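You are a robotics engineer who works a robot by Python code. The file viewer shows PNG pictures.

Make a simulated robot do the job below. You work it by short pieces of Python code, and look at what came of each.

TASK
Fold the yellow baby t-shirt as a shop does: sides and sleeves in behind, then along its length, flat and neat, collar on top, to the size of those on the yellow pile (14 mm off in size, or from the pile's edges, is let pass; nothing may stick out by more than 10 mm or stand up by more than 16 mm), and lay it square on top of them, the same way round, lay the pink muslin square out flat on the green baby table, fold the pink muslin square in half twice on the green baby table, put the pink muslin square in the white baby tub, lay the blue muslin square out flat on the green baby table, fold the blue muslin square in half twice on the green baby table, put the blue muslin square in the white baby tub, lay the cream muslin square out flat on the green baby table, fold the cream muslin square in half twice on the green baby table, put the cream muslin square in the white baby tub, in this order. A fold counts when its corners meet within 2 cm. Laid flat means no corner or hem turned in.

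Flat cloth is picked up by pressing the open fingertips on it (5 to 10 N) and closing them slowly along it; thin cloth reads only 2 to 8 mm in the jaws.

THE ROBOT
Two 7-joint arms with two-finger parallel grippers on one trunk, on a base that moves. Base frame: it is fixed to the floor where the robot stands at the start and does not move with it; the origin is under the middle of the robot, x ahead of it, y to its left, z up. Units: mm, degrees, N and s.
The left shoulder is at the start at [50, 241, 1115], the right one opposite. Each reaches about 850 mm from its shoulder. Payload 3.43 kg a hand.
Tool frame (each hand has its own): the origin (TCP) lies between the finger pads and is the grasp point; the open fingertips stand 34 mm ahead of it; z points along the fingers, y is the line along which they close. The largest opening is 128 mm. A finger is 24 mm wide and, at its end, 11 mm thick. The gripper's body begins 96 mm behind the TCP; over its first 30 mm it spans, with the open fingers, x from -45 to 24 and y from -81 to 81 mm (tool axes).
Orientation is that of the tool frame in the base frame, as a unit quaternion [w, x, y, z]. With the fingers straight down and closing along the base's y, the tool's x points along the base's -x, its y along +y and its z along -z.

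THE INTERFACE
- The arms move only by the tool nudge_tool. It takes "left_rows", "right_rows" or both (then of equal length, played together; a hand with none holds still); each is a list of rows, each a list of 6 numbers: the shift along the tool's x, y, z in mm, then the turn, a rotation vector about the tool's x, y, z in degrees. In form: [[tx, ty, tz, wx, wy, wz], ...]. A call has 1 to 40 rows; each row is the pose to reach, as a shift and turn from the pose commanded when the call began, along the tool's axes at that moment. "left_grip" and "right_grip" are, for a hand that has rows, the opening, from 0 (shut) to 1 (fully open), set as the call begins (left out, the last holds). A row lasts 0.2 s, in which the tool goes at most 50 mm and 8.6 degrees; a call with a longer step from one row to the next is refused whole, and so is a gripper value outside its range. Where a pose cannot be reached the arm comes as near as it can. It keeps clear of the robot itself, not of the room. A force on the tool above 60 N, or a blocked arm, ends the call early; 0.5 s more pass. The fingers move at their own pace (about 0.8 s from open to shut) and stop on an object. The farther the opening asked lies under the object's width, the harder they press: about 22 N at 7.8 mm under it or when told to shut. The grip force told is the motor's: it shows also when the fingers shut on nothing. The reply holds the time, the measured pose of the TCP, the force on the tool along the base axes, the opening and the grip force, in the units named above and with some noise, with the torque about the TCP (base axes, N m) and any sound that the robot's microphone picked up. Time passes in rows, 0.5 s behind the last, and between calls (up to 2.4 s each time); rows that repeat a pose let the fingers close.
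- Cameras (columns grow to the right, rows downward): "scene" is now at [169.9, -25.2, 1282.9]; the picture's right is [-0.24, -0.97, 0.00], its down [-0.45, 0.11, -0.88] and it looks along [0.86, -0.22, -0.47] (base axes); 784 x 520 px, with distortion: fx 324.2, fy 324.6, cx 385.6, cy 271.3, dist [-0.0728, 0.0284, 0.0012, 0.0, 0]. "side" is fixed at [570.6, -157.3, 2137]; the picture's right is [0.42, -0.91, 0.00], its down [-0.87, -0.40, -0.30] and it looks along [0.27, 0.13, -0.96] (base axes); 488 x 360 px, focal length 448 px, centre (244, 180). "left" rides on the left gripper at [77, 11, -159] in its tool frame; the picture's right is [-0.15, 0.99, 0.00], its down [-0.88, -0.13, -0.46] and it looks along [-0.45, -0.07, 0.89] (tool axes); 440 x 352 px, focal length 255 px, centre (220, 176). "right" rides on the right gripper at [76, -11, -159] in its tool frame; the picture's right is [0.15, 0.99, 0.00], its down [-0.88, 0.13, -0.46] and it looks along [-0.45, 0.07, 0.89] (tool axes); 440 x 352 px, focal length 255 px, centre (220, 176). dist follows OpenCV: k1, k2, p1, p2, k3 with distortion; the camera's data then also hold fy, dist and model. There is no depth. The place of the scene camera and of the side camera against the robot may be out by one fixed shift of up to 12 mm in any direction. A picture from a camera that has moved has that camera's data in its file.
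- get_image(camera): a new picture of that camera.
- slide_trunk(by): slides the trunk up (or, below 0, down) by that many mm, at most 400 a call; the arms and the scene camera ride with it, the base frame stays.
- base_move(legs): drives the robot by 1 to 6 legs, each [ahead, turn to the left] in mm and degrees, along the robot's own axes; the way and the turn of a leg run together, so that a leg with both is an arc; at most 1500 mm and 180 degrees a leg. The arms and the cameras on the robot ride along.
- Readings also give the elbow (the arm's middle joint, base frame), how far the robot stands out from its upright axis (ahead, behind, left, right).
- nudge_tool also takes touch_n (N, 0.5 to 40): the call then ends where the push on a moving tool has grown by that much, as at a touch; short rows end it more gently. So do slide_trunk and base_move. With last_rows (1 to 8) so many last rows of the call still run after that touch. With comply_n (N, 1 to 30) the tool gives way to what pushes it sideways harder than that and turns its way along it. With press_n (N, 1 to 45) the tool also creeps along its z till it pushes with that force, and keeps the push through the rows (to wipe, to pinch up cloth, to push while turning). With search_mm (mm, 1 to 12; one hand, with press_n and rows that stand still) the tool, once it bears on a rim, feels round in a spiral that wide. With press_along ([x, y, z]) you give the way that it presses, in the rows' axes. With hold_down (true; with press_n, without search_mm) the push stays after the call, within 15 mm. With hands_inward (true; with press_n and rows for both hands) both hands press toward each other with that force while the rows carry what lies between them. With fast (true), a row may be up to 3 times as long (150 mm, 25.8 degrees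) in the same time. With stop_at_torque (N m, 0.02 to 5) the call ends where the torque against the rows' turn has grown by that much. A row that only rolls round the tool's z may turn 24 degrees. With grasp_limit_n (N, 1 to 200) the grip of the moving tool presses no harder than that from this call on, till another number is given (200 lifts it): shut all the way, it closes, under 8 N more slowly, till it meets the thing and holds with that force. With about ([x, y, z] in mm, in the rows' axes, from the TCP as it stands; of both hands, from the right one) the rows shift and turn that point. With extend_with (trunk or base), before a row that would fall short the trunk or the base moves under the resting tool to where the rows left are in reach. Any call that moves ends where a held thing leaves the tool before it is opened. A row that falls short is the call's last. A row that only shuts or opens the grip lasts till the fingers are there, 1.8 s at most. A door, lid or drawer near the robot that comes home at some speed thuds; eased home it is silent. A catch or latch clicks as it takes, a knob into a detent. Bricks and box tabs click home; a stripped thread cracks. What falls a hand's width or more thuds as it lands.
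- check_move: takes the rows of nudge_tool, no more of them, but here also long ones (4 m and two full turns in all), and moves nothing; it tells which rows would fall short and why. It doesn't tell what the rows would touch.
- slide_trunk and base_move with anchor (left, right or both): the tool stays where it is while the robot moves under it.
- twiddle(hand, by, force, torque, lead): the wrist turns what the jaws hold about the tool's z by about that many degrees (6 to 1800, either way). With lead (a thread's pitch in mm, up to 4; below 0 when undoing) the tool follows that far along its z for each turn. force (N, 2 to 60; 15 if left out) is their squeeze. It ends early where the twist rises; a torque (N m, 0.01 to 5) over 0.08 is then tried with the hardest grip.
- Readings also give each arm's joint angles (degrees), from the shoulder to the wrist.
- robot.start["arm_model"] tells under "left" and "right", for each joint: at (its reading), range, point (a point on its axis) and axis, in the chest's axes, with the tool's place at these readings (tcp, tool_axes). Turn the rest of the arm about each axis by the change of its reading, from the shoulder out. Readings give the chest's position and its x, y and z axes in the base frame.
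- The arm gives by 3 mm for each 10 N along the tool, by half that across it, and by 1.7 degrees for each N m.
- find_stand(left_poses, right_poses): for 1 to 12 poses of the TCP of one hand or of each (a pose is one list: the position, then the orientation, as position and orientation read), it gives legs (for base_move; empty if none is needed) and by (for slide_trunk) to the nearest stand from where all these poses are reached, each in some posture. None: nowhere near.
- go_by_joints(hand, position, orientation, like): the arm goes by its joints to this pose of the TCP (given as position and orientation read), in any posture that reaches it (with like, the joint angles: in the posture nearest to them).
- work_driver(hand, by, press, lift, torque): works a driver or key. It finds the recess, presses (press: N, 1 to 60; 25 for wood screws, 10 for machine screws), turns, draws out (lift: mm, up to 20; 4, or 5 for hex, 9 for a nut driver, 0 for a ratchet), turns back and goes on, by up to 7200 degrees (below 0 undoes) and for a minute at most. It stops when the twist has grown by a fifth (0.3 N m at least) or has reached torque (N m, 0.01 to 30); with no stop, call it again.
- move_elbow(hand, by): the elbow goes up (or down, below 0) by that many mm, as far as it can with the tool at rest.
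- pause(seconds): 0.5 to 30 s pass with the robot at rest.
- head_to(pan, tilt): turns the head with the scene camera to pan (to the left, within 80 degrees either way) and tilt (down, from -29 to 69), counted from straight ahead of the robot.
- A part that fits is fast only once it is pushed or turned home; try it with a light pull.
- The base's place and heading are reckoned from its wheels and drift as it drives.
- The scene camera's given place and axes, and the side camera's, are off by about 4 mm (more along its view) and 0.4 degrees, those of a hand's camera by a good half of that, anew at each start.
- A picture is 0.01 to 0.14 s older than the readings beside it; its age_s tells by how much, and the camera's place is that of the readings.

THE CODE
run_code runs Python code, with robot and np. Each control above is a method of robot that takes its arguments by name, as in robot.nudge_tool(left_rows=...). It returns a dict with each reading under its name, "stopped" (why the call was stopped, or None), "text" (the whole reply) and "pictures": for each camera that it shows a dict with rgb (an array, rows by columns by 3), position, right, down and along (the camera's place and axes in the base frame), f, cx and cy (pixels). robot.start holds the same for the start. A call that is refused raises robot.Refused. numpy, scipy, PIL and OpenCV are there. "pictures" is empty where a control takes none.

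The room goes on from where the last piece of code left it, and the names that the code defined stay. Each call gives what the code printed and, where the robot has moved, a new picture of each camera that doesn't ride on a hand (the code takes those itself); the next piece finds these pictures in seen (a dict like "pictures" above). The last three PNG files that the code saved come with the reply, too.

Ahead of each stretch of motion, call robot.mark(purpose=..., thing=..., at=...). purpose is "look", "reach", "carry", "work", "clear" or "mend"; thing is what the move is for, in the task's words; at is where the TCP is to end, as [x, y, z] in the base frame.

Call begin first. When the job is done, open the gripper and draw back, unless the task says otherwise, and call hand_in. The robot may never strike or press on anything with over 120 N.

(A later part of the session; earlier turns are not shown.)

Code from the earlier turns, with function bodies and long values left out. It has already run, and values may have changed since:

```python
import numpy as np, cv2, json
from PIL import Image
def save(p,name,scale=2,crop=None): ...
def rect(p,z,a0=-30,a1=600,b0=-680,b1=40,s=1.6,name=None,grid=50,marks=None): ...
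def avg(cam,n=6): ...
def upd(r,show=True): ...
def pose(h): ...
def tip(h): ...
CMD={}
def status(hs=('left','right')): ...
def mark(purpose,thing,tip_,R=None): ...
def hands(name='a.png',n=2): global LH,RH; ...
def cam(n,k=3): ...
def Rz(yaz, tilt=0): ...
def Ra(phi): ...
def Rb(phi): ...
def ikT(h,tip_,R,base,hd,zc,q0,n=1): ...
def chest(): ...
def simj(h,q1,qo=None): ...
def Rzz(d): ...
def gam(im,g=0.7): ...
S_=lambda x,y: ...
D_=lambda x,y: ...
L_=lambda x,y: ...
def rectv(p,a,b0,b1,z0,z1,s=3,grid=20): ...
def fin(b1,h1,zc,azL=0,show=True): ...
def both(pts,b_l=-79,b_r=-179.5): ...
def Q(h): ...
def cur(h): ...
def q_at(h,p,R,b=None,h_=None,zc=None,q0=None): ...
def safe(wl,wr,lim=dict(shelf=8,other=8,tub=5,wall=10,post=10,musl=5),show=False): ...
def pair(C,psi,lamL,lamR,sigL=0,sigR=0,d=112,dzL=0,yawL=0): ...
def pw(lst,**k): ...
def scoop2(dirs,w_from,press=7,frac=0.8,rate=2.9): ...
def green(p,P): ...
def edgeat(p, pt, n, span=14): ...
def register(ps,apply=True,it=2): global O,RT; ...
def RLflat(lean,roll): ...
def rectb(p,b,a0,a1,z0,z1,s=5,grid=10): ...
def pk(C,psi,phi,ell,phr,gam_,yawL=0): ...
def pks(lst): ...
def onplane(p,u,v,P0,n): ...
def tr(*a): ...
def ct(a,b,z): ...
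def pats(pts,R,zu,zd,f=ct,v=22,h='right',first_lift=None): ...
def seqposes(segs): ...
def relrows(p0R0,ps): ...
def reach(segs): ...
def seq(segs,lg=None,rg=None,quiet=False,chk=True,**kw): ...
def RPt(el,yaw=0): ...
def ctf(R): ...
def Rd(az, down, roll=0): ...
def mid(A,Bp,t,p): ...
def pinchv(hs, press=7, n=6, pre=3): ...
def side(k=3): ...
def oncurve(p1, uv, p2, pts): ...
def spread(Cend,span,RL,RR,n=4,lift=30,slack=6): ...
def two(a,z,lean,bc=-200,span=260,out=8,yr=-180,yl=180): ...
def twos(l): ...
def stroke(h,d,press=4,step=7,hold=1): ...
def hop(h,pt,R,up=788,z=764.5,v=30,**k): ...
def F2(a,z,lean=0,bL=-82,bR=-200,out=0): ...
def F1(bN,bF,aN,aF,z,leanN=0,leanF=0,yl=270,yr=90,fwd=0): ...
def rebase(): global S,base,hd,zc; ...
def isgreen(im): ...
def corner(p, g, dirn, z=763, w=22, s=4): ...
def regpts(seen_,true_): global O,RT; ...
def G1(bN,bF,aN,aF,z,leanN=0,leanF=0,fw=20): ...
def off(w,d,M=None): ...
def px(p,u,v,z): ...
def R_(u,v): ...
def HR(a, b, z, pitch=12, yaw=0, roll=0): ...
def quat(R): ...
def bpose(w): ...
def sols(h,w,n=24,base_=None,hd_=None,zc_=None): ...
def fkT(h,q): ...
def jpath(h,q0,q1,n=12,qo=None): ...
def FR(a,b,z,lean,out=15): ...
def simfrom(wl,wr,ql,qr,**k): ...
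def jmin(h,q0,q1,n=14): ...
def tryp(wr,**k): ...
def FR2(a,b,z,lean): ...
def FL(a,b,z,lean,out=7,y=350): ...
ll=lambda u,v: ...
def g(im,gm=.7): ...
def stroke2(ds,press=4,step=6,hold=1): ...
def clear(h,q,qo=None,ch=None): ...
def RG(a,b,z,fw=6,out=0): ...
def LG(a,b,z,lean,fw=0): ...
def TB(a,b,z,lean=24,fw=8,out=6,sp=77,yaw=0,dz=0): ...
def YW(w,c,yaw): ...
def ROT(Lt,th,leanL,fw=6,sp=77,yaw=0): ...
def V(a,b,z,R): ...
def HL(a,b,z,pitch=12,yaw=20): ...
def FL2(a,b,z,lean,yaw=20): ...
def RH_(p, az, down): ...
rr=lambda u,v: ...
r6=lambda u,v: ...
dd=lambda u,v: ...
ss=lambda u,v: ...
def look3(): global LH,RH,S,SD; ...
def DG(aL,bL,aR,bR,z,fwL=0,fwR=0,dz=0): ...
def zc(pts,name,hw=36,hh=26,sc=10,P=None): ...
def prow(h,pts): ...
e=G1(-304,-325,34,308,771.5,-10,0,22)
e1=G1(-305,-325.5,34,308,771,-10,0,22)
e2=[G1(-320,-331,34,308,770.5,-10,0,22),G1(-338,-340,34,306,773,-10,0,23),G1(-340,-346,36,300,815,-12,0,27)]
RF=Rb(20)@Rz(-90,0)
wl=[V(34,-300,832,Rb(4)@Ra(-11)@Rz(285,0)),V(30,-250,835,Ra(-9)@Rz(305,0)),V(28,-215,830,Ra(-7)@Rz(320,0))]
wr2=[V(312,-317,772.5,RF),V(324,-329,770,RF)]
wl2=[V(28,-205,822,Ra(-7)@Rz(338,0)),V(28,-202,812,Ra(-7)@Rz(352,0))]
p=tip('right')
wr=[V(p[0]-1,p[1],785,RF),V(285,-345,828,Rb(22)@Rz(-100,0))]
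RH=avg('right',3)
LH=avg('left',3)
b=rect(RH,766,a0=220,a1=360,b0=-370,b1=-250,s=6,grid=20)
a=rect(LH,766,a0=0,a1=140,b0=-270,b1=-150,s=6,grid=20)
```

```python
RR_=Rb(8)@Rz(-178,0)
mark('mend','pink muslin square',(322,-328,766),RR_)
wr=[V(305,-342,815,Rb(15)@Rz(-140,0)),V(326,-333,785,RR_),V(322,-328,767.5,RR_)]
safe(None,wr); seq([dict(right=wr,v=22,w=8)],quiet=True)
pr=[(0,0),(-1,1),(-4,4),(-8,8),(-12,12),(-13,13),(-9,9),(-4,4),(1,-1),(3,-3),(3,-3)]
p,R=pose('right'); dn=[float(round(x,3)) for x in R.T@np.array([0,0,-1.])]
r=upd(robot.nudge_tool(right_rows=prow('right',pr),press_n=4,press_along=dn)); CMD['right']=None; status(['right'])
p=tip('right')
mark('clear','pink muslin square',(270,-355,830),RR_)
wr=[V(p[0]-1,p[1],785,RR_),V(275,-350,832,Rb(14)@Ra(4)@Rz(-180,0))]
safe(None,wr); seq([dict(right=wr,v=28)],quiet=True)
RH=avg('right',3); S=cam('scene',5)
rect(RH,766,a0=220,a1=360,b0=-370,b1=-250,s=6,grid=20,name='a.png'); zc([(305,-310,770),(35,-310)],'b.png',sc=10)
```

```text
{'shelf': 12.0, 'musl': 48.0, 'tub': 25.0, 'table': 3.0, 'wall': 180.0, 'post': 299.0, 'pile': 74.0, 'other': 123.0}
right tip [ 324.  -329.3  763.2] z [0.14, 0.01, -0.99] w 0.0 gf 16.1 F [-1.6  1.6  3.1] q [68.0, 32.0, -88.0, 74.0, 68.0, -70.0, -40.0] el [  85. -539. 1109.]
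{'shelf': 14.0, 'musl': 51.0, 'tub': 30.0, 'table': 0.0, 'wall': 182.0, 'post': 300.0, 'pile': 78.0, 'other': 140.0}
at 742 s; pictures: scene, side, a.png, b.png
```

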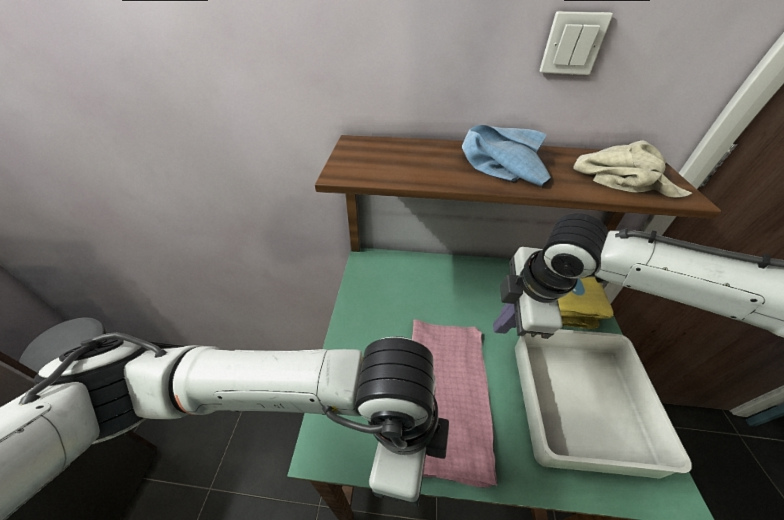

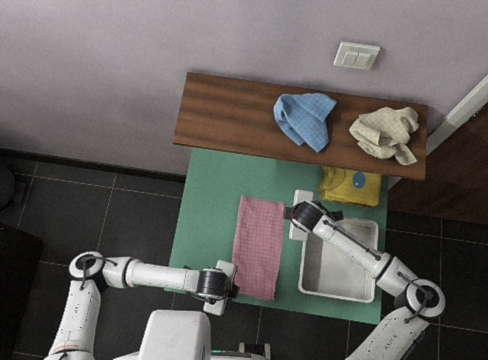

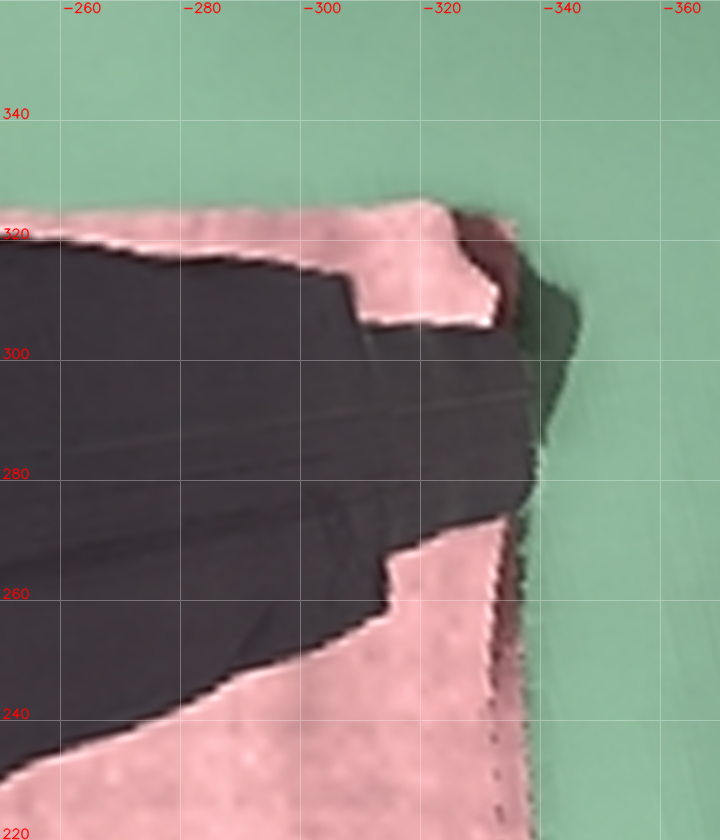

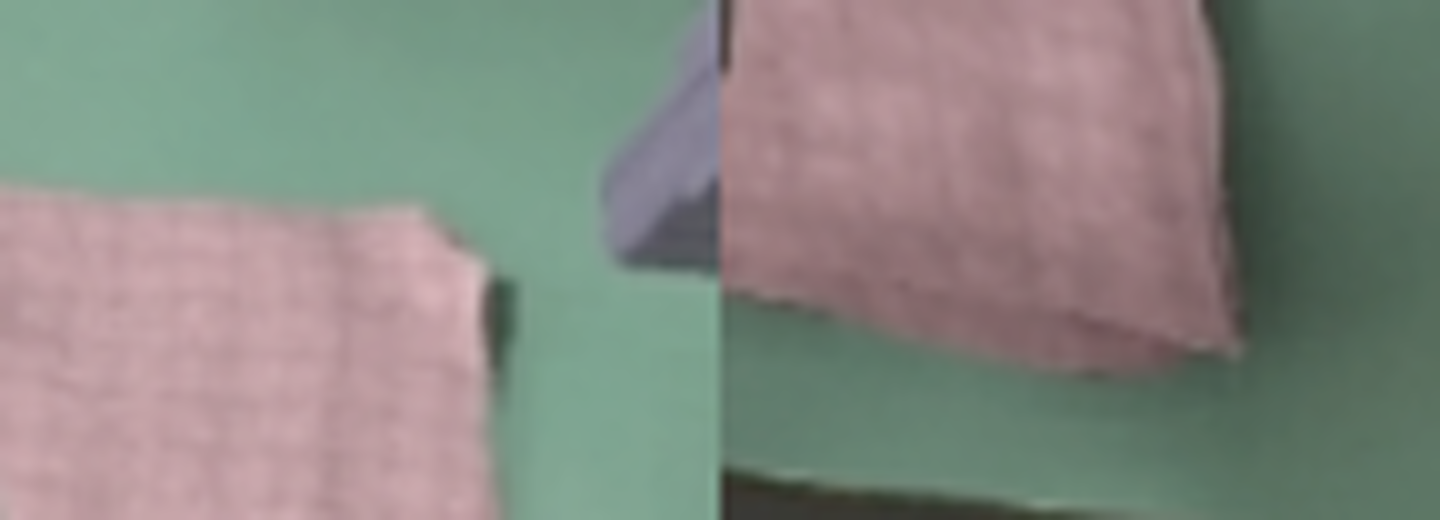

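```python
RR_=Rb(5)@Rz(-180,0)
mark('work','pink muslin square',(303,-320,764),RR_)
wr=[V(290,-322,795,RR_),V(296,-313,767,RR_)]
safe(None,wr); seq([dict(right=wr,v=24,w=8)],quiet=True)
stroke('right',(8,-8),press=4,step=3,hold=2)
p=tip('right')
mark('reach','pink muslin square',(200,-350,840),RR_)
wr=[V(p[0]-1,p[1],785,RR_),V(235,-350,835,Rb(16)@Ra(4)@Rz(-180,0))]
safe(None,wr); seq([dict(right=wr,v=28)],quiet=True)
RH=avg('right',3); S=cam('scene',5)
rect(RH,766,a0=220,a1=360,b0=-370,b1=-250,s=6,grid=20,name='a.png'); zc([(305,-310,770),(35,-310)],'b.png',sc=10)
rect(S,766,a0=0,a1=350,b0=-370,b1=-160,s=3,grid=20,name='c.png')
```

```text
{'shelf': 28.0, 'musl': 67.0, 'tub': 29.0, 'table': 3.0, 'wall': 204.0, 'post': 299.0, 'pile': 77.0, 'other': 138.0}
t 745.2
right tip [ 304.1 -320.   762.5] z [0.09, 0.01, -1.0] w 0.0 gf 16.0 F [-2.1  1.7  4.1] q [68.0, 31.0, -88.0, 75.0, 70.0, -73.0, -37.0] el [  86. -538. 1108.]
{'shelf': 20.0, 'musl': 57.0, 'tub': 30.0, 'table': 0.0, 'wall': 196.0, 'post': 301.0, 'pile': 94.0, 'other': 117.0}
at 747 s; pictures: scene, side, a.png, b.png, c.png
```

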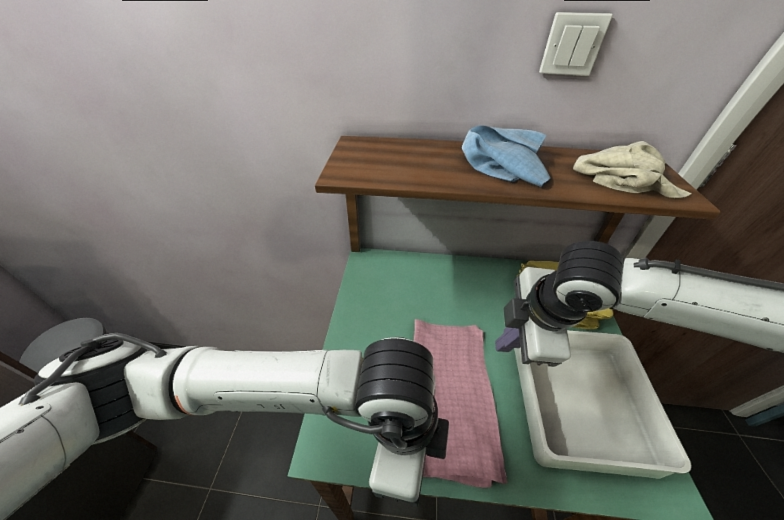

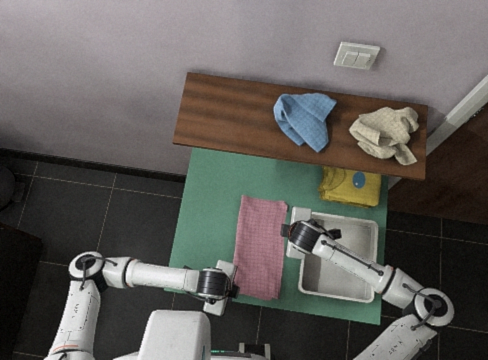

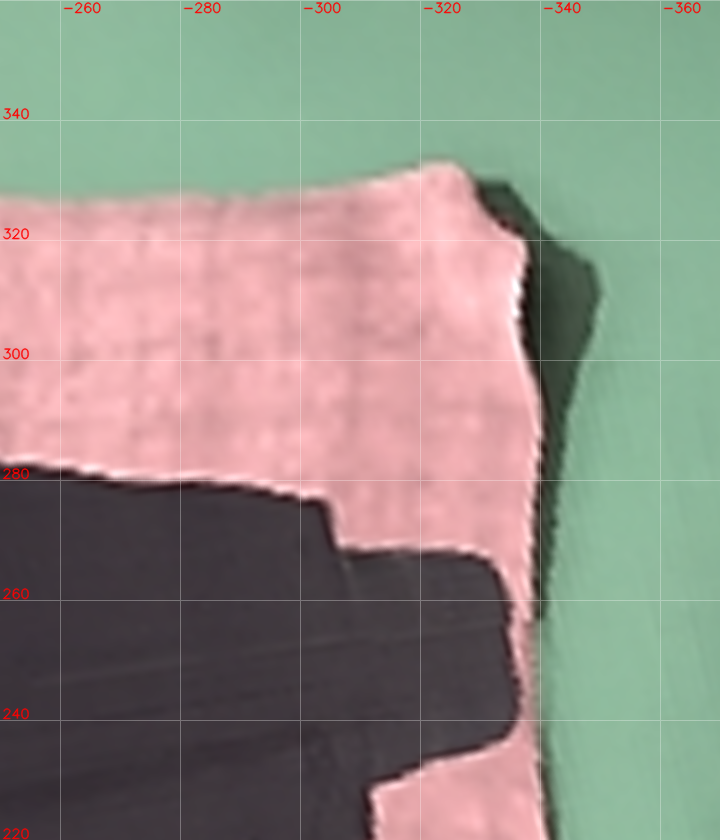

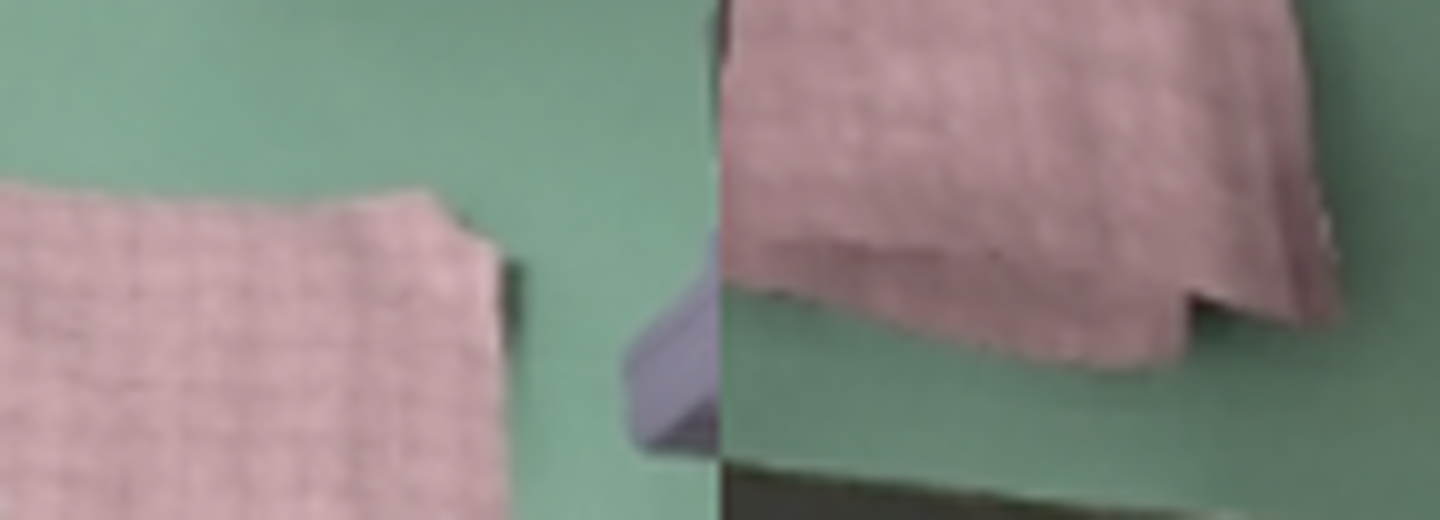

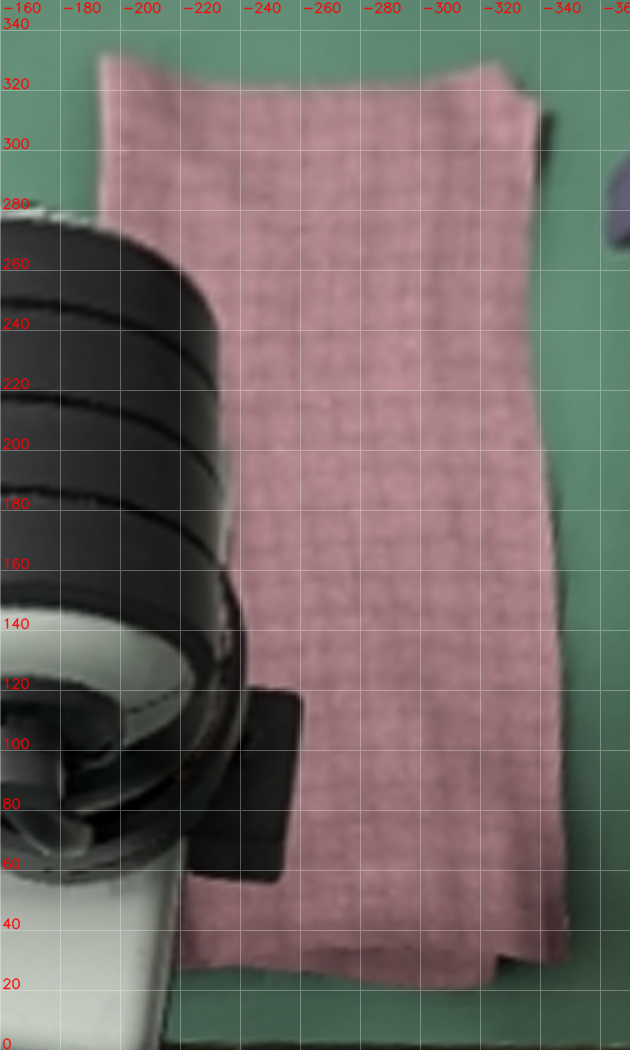

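```python
RR_=Ra(9)@Rz(-180,0)
mark('mend','pink muslin square',(48,-306,764),RR_)
wr=[V(140,-342,830,Rb(8)@Ra(8)@Rz(-180,0)),V(56,-324,795,RR_),V(53,-323,767.5,RR_)]
safe(None,wr+[V(48,-304,765,RR_)]); seq([dict(right=wr,v=32,w=8)],quiet=True)
stroke('right',(-5,19),press=4,step=5,hold=2)
S=cam('scene',4); RH=avg('right',2); LH=avg('left',2)
rect(S,766,a0=0,a1=350,b0=-370,b1=-160,s=3,grid=20,name='a.png')
rect(RH,766,a0=0,a1=200,b0=-380,b1=-240,s=5,grid=20,name='b.png')
```

```text
{'shelf': 103.0, 'musl': 142.0, 'tub': 30.0, 'table': 1.0, 'wall': 291.0, 'post': 391.0, 'pile': 107.0, 'other': 49.0}
t 751.1
right tip [  48.9 -305.4  763.1] z [0.0, 0.15, -0.99] w 0.0 gf 15.7 F [-0.3 -3.5  5.3] q [56.0, 53.0, -94.0, 128.0, 55.0, -71.0, -5.0] el [   9. -637. 1095.]
at 751 s; pictures: scene, side, a.png, b.png
```

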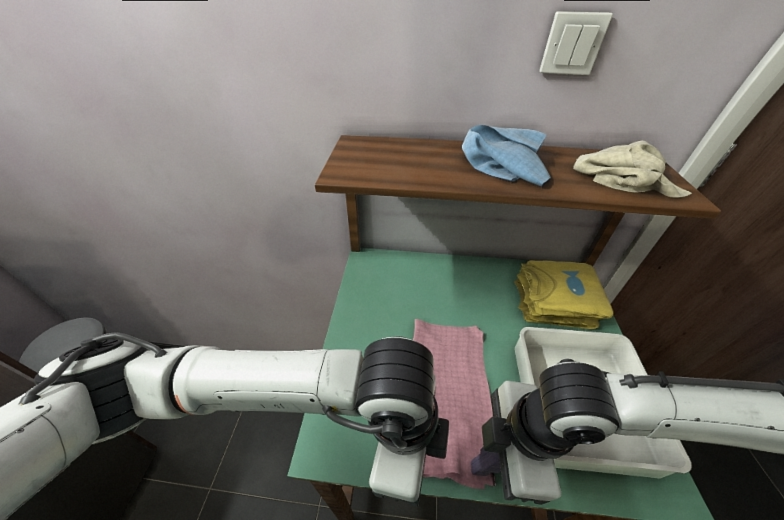

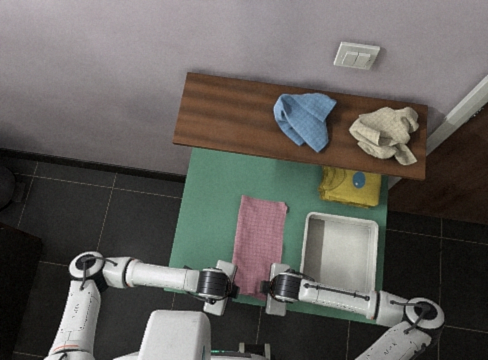

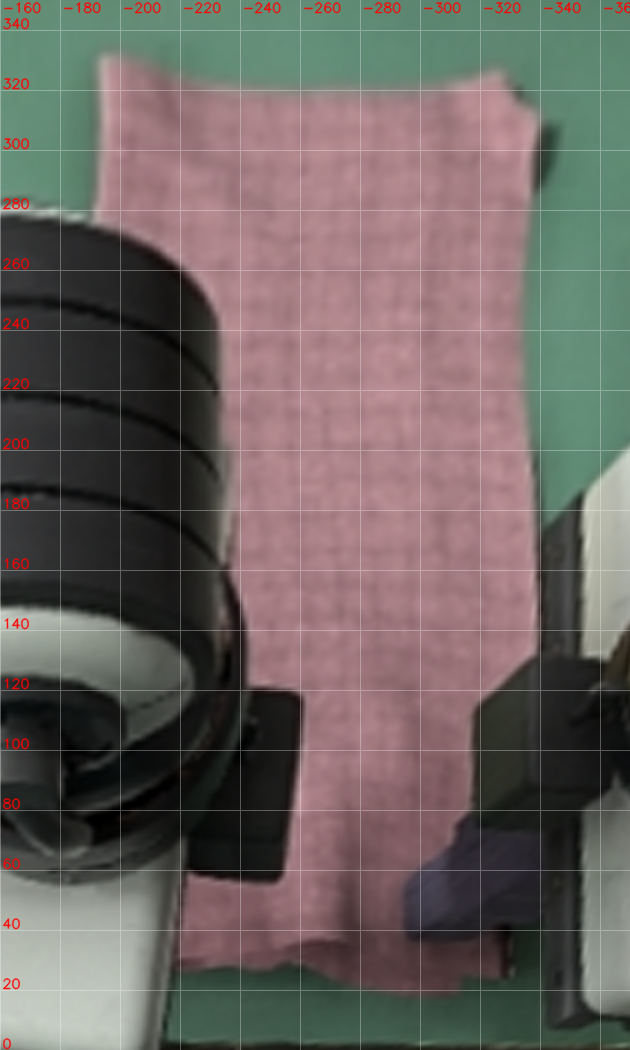

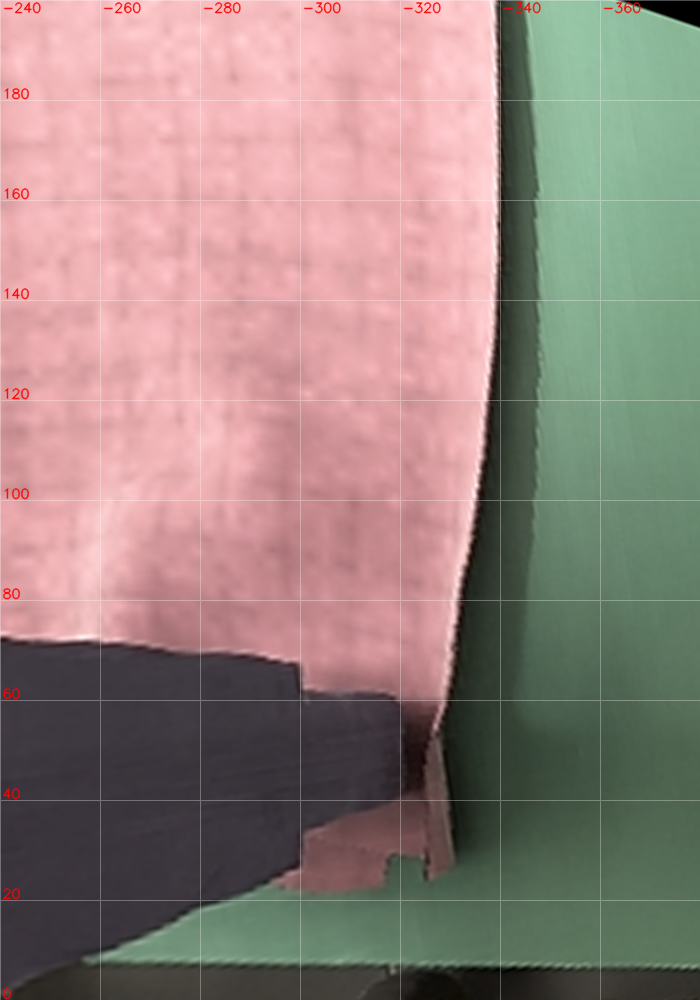

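```python
p=tip('right')
mark('reach','pink muslin square',(2,-330,830))
wr=[V(p[0],p[1]-1,785,RR_),V(25,-345,835,Rzz(8)@Rb(25)@Ra(8)@Rz(-180,0))]
safe(None,wr); seq([dict(right=wr,v=28)],rg=42,quiet=True)
S=cam('scene',4); RH=avg('right',2); LH=avg('left',2)
rect(S,766,a0=0,a1=350,b0=-370,b1=-160,s=3,grid=20,name='a.png')
rect(RH,766,a0=0,a1=200,b0=-380,b1=-240,s=5,grid=20,name='b.png'); zc([(305,-310,770),(35,-310)],'c.png',sc=10)
```

```text
{'shelf': 246.0, 'musl': 287.0, 'tub': 40.0, 'table': 0.0, 'wall': 439.0, 'post': 450.0, 'pile': 243.0, 'other': 49.0}
7 right hand would fall short: row 5, 6, 7 (row 5: joint 4 at its end (1 is at the shoulder); short by 22.0 mm and 7.0 degrees; the last pose is in reach with the trunk moved by -350.0 mm; with extend_with the robot looks for a place from which the rows are in reach)
Traceback (most recent call last):
  File "code333", line 4, in <module>
    safe(None,wr); seq([dict(right=wr,v=28)],rg=42,quiet=True)
                   ~~~^^^^^^^^^^^^^^^^^^^^^^^^^^^^^^^^^^^^^^^^
  File "code170", line 30, in seq
    if 'every row is in reach' not in t: print(N,t); raise Short('reach')
                                                     ^^^^^^^^^^^^^^^^^^^^
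Short: reach
at 751 s; pictures: scene, side
```

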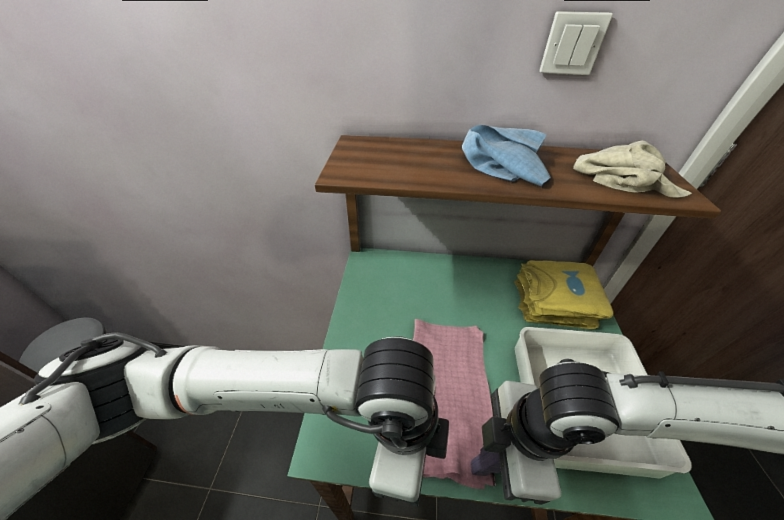

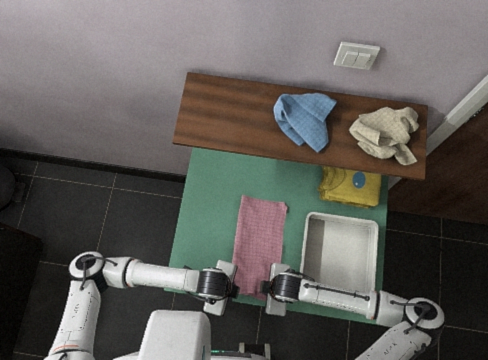

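```python
c_,A_=chest(); b_=(c_[0],c_[1]); h_=np.degrees(np.arctan2(A_[1,0],A_[0,0])); print(c_,h_)
for lean,yaw,out in [(15,0,15),(30,10,15),(30,20,15),(45,20,10),(45,32,10),(60,30,5),(70,32,0),(76,32,0)]:
    for z in (805,825):
        s=''
        for a in (0,30,60,90,120):
            R=Rzz(yaw)@Rb(lean)@Ra(out)@Rz(-180,0)
            e=ikT('right',np.array([a,-315,z]),R,b_,h_,c_[2],Q('right'))
            s+=' | %d e%.0f j4 %.0f'%(a,e[0],e[2][3])
        print(lean,yaw,out,z,s)
```

```text
[-258.6 -187.2 1209.9] 6.013705604962434
15 0 15 805  | 0 e28 j4 144 | 30 e10 j4 144 | 60 e0 j4 142 | 90 e0 j4 137 | 120 e0 j4 132
15 0 15 825  | 0 e39 j4 144 | 30 e21 j4 144 | 60 e2 j4 144 | 90 e0 j4 140 | 120 e0 j4 134
30 10 15 805  | 0 e32 j4 144 | 30 e21 j4 144 | 60 e6 j4 144 | 90 e0 j4 142 | 120 e0 j4 137
30 10 15 825  | 0 e49 j4 144 | 30 e37 j4 144 | 60 e21 j4 144 | 90 e2 j4 144 | 120 e0 j4 140
30 20 15 805  | 0 e25 j4 144 | 30 e12 j4 144 | 60 e0 j4 143 | 90 e0 j4 139 | 120 e0 j4 135
30 20 15 825  | 0 e39 j4 144 | 30 e26 j4 144 | 60 e10 j4 144 | 90 e0 j4 142 | 120 e0 j4 137
45 20 10 805  | 0 e7 j4 144 | 30 e3 j4 144 | 60 e0 j4 143 | 90 e0 j4 140 | 120 e0 j4 137
45 20 10 825  | 0 e22 j4 144 | 30 e19 j4 144 | 60 e11 j4 144 | 90 e0 j4 144 | 120 e0 j4 141
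45 32 10 805  | 0 e1 j4 144 | 30 e0 j4 143 | 60 e0 j4 140 | 90 e0 j4 137 | 120 e0 j4 134
45 32 10 825  | 0 e16 j4 144 | 30 e9 j4 144 | 60 e0 j4 144 | 90 e0 j4 141 | 120 e0 j4 137
60 30 5 805  | 0 e0 j4 135 | 30 e0 j4 134 | 60 e0 j4 134 | 90 e0 j4 132 | 120 e0 j4 130
60 30 5 825  | 0 e0 j4 139 | 30 e0 j4 139 | 60 e0 j4 138 | 90 e0 j4 136 | 120 e0 j4 134
70 32 0 805  | 0 e0 j4 125 | 30 e0 j4 126 | 60 e0 j4 125 | 90 e0 j4 125 | 120 e0 j4 123
70 32 0 825  | 0 e0 j4 130 | 30 e0 j4 130 | 60 e0 j4 130 | 90 e0 j4 129 | 120 e0 j4 127
76 32 0 805  | 0 e0 j4 119 | 30 e0 j4 120 | 60 e0 j4 120 | 90 e0 j4 119 | 120 e0 j4 118
76 32 0 825  | 0 e0 j4 124 | 30 e0 j4 124 | 60 e0 j4 124 | 90 e0 j4 123 | 120 e0 j4 122
at 751 s; pictures: none, as the robot has not moved
```

```python
p=tip('right')
def RT_(yaw,lean,out): return Rzz(yaw)@Rb(lean)@Ra(out)@Rz(-180,0)
e=HR(0,-296,808,14,32)
mark('reach','pink muslin square',e[0],e[1])
w0=[V(p[0]+2,p[1]-1,783,RT_(0,2,9))]
wr=[V(92,-330,806,RT_(12,22,10)),V(72,-332,809,RT_(28,45,8)),V(30,-315,811,RT_(32,65,3)),e]
safe(None,w0+wr); 
seq([dict(right=w0,v=14,ease=False)],quiet=True)
seq([dict(right=wr,v=30,w=8)],rg=42)
S=cam('scene',4); RH=avg('right',2); LH=avg('left',2)
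rect(S,766,a0=0,a1=350,b0=-370,b1=-160,s=3,grid=20,name='a.png')
rect(LH,766,a0=0,a1=140,b0=-270,b1=-150,s=6,grid=20,name='b.png'); zc([(305,-310,770),(35,-310)],'c.png',sc=10)
```

```text
{'shelf': 251.0, 'musl': 290.0, 'tub': 43.0, 'table': 0.0, 'wall': 438.0, 'post': 450.0, 'pile': 242.0, 'other': 49.0}
13 right hand would fall short: row 12, 13 (row 12: the arm would meet the robot's body; short by 14.0 mm and 4.0 degrees; no clear posture reaches the last pose from here; it does with the base -100.0 mm ahead and 0.0 to the left; it does with the tool turned by [3.0, 3.0, 15.0] degrees about the base axes; with extend_with the robot looks for a place from which the rows are in reach)
Traceback (most recent call last):
  File "code335", line 9, in <module>
    seq([dict(right=wr,v=30,w=8)],rg=42)
    ~~~^^^^^^^^^^^^^^^^^^^^^^^^^^^^^^^^^
  File "code170", line 30, in seq
    if 'every row is in reach' not in t: print(N,t); raise Short('reach')
                                                     ^^^^^^^^^^^^^^^^^^^^
Short: reach
at 752 s; pictures: scene, side
```

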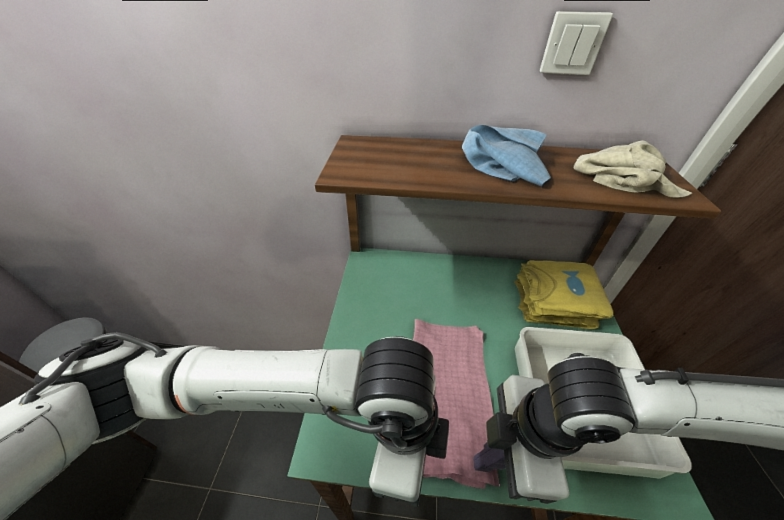

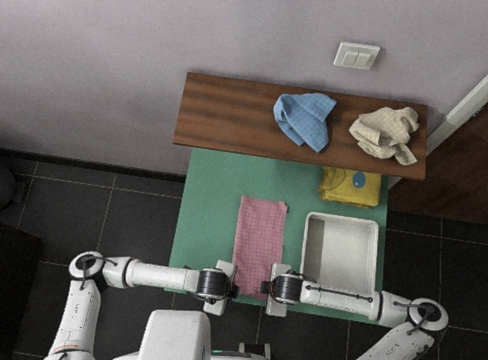

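```python
S=cam('scene',4); RH=avg('right',2); LH=avg('left',2)
rect(S,766,a0=0,a1=350,b0=-370,b1=-160,s=3,grid=20,name='a.png')
a=rect(LH,766,a0=0,a1=140,b0=-270,b1=-150,s=6,grid=20); b=rect(RH,766,a0=0,a1=140,b0=-370,b1=-250,s=6,grid=20)
Image.fromarray(np.hstack([a,b])).save('b.png')
pre=[V(92,-330,806,RT_(12,22,10)),V(72,-332,809,RT_(28,45,8)),V(30,-322,811,RT_(38,65,3))]
for dy in (6,10,14):
    path=[HR(4,-300,806,14,32+dy),HR(8,-274,799,12,36+dy),HR(32,-262,796.5,12,34+dy),HR(54,-264,796.5,12,30+dy),HR(62,-280,796.5,12,25+dy*.7),HR(62,-296,796.5,12,20+dy*.6)]
    print(dy,reach([dict(right=pre+path,v=15)]))
```

```text
6 (23, "right hand would fall short: row 16, 17, 18, 19, 20, 21, 22, 23 (row 16: the arm would meet the robot's body; short by 16.0 mm and 2.0 degrees; no clear posture reaches the last pose from here; it does with the base -100.0 mm ahead and 0.0 to the left; it does with the tool turned by [-5.0, 10.0, 10.0] degrees about the base axes; with extend_with the robot looks for a place from which the rows are in reach)")
10 (23, 'every row is in reach')
14 (23, 'every row is in reach')
at 752 s; pictures: scene, side, a.png, b.png
```

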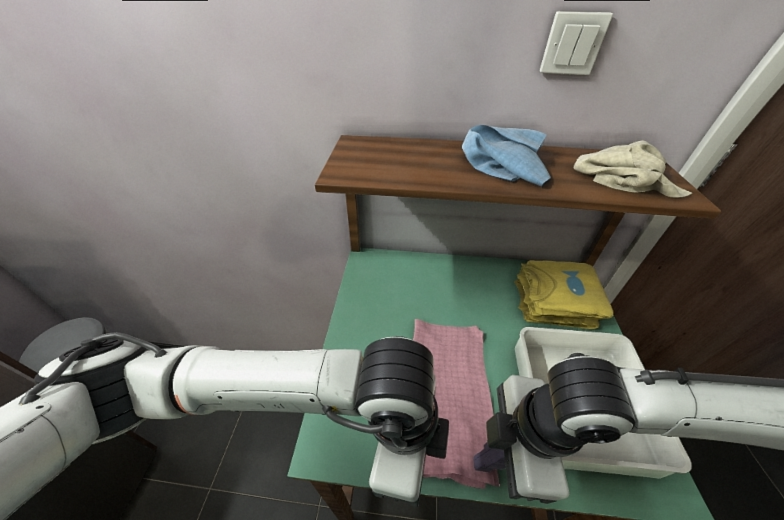

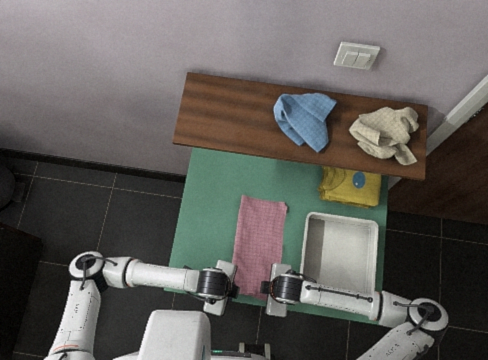

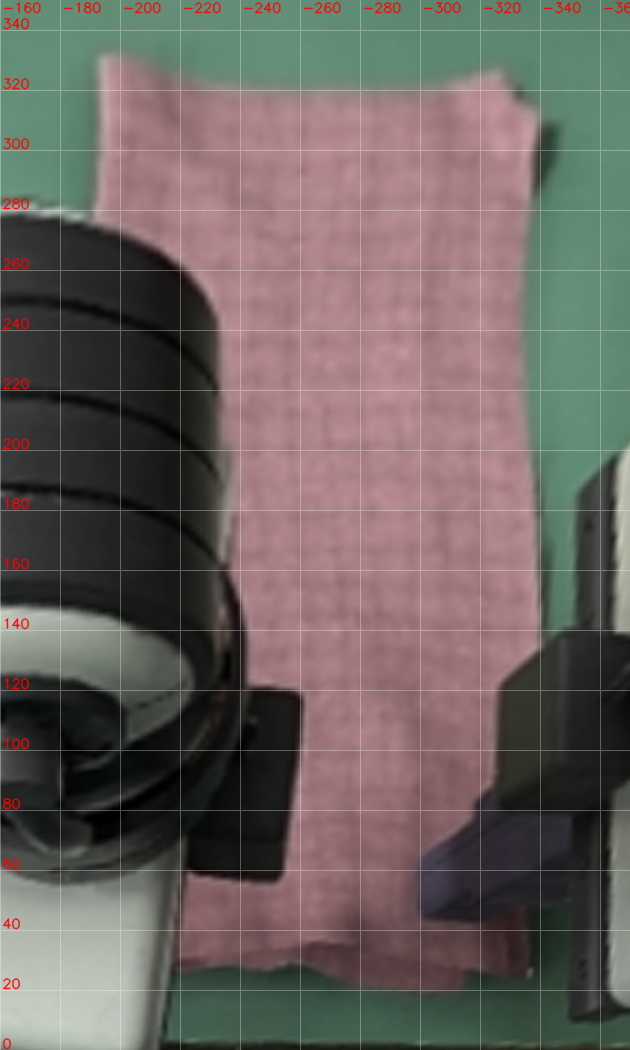

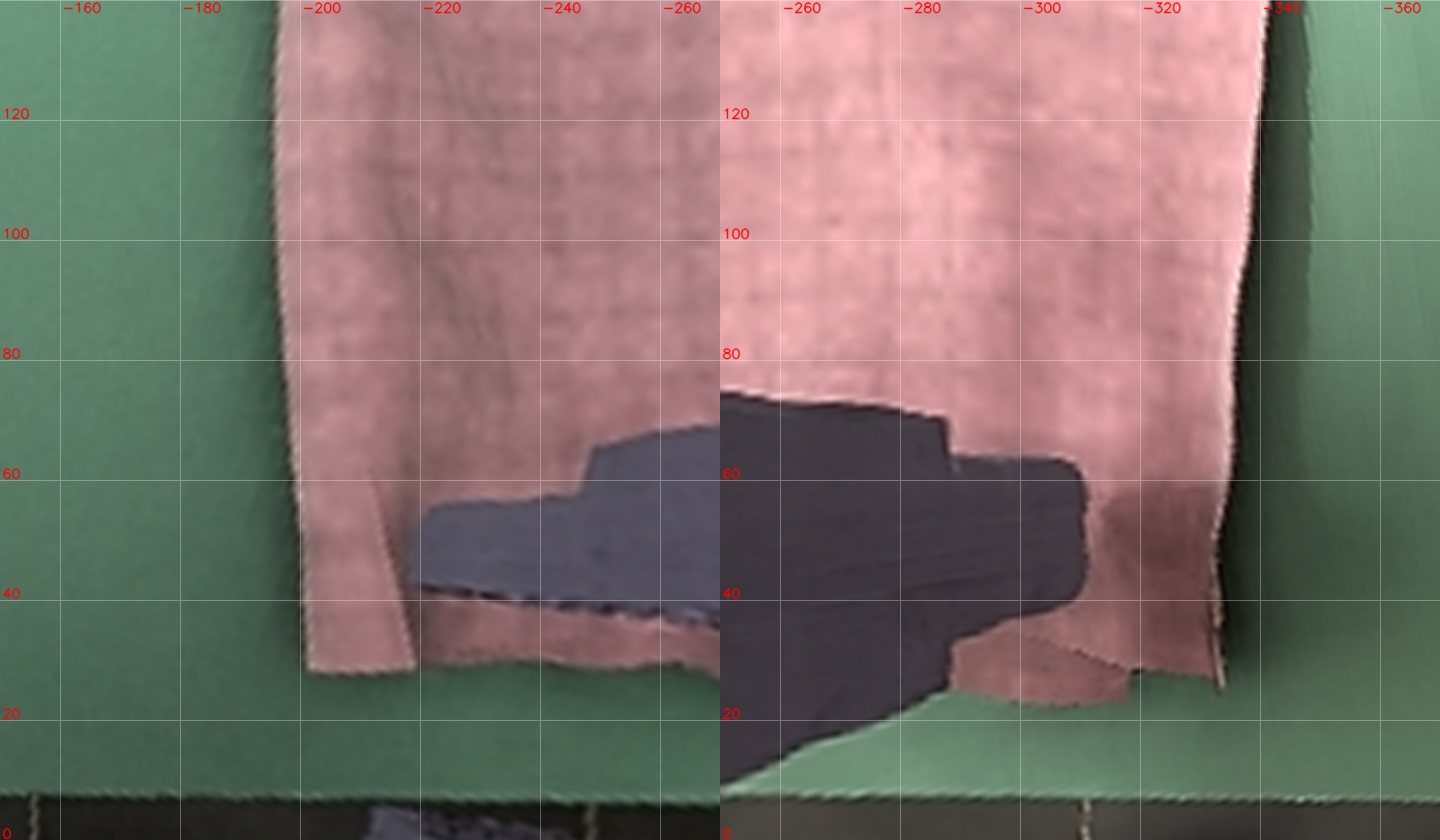

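```python
RL_=Ra(-7)@Rz(358,0); RR_=Ra(8)@Rz(-180,0)
mark('mend','pink muslin square',(17,-311,763),RR_)
wl=[V(37,-218,790,RL_),V(37,-223,767.5,RL_)]
wr=[V(22,-302,780,RR_),V(17,-301,766,RR_)]
safe(wl,wr); seq([dict(left=wl,right=wr,v=16)],lg=31,quiet=True)
stroke2({'left':(0,12),'right':(0,-10)},press=5,step=3,hold=2)
S=cam('scene',4); RH=avg('right',2); LH=avg('left',2)
rect(S,766,a0=0,a1=350,b0=-370,b1=-160,s=3,grid=20,name='a.png')
a=rect(LH,766,a0=0,a1=140,b0=-270,b1=-150,s=6,grid=20); b=rect(RH,766,a0=0,a1=140,b0=-370,b1=-250,s=6,grid=20)
Image.fromarray(np.hstack([a,b])).save('b.png')
```

```text
{'shelf': 250.0, 'musl': 290.0, 'tub': 74.0, 'table': 2.0, 'wall': 441.0, 'post': 444.0, 'pile': 250.0, 'other': 26.0}
t 755.5
left tip [  37.1 -212.1  763.6] z [0.01, -0.12, -0.99] w 31.2 gf 0.3 F [-0.1 -1.2  4.3] q [45.0, 10.0, -82.0, 106.0, -133.0, 93.0, 171.0] el [-17. 114. 994.]
right tip [  16.4 -306.7  762.6] z [-0.0, 0.15, -0.99] w 0.0 gf 15.9 F [-0.6  3.1  7. ] q [54.0, 54.0, -95.0, 133.0, 51.0, -72.0, -0.0] el [   1. -641. 1090.]
at 756 s; pictures: scene, side, a.png, b.png
```

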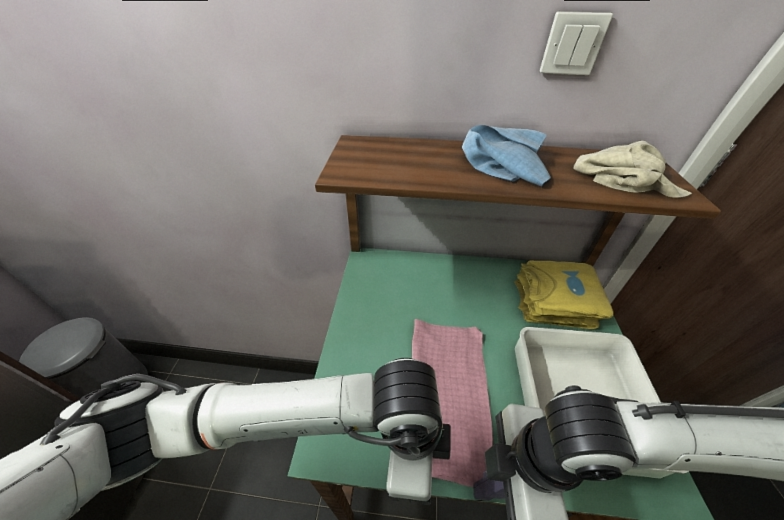

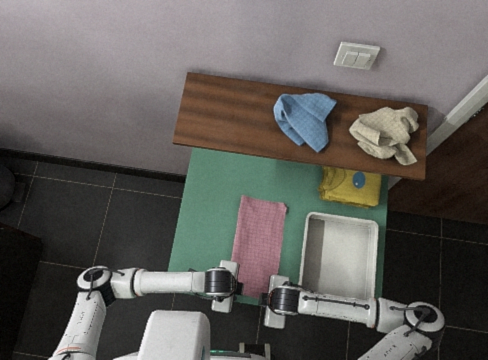

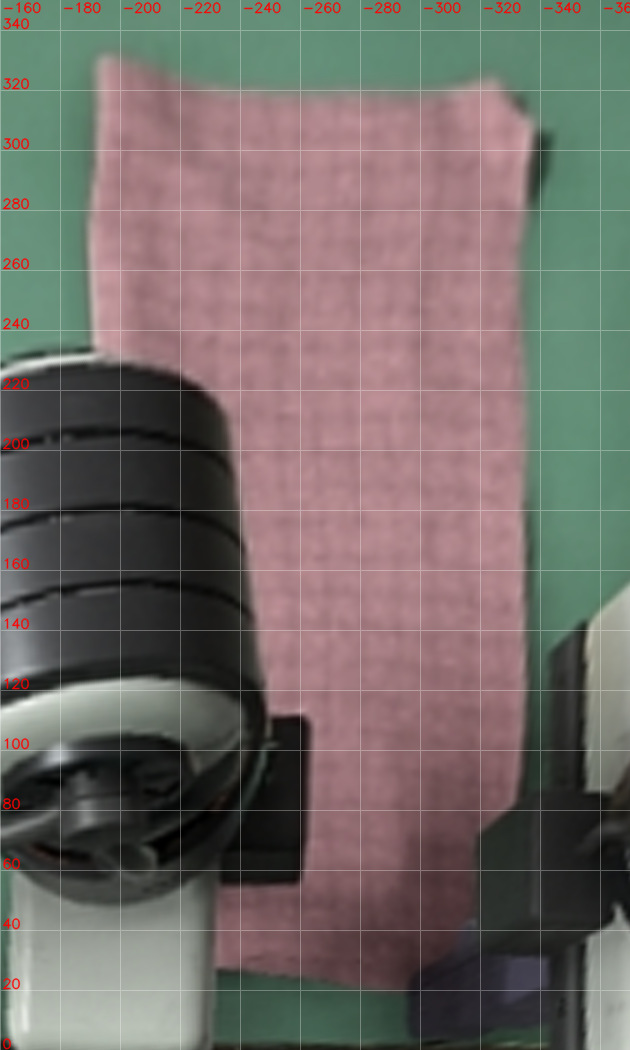

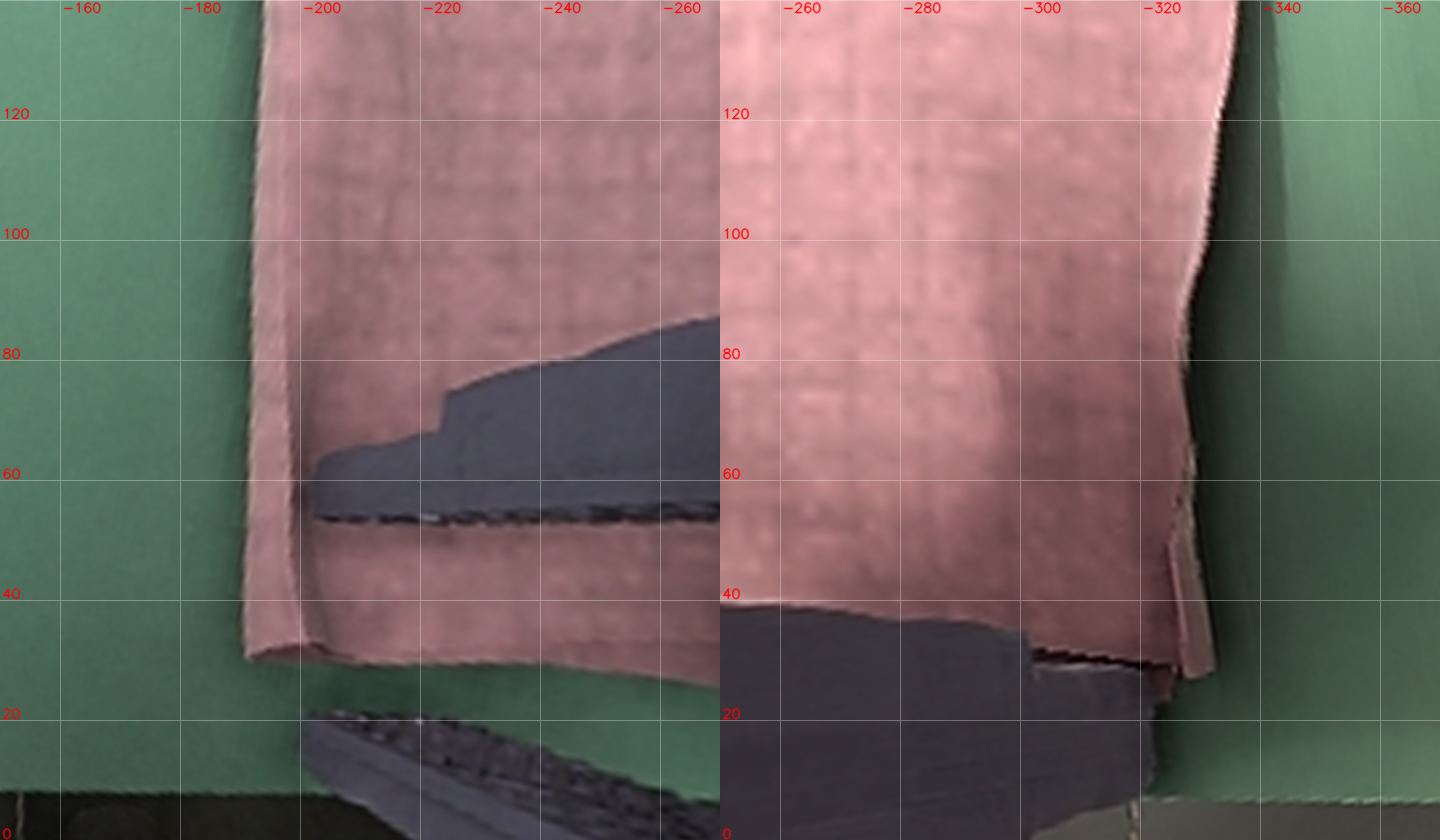

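```python
mark('reach','pink muslin square',(37,-212,763),RL_)
pinchv(['left'],press=8,pre=3,n=7)
LH=avg('left',2); save(g(LH['rgb'],0.8),'a.png',2)
```

```text
pressed [([37.1, -212.4, 763.1], 7.0)]
t 758.3
left tip [  37.8 -212.   763.3] z [0.01, -0.12, -0.99] w 1.6 gf 21.6 F [ 2.2 -1.4  8.6] q [45.0, 10.0, -82.0, 105.0, -132.0, 93.0, 170.0] el [-18. 114. 994.]
at 758 s; pictures: scene, side, a.png
```

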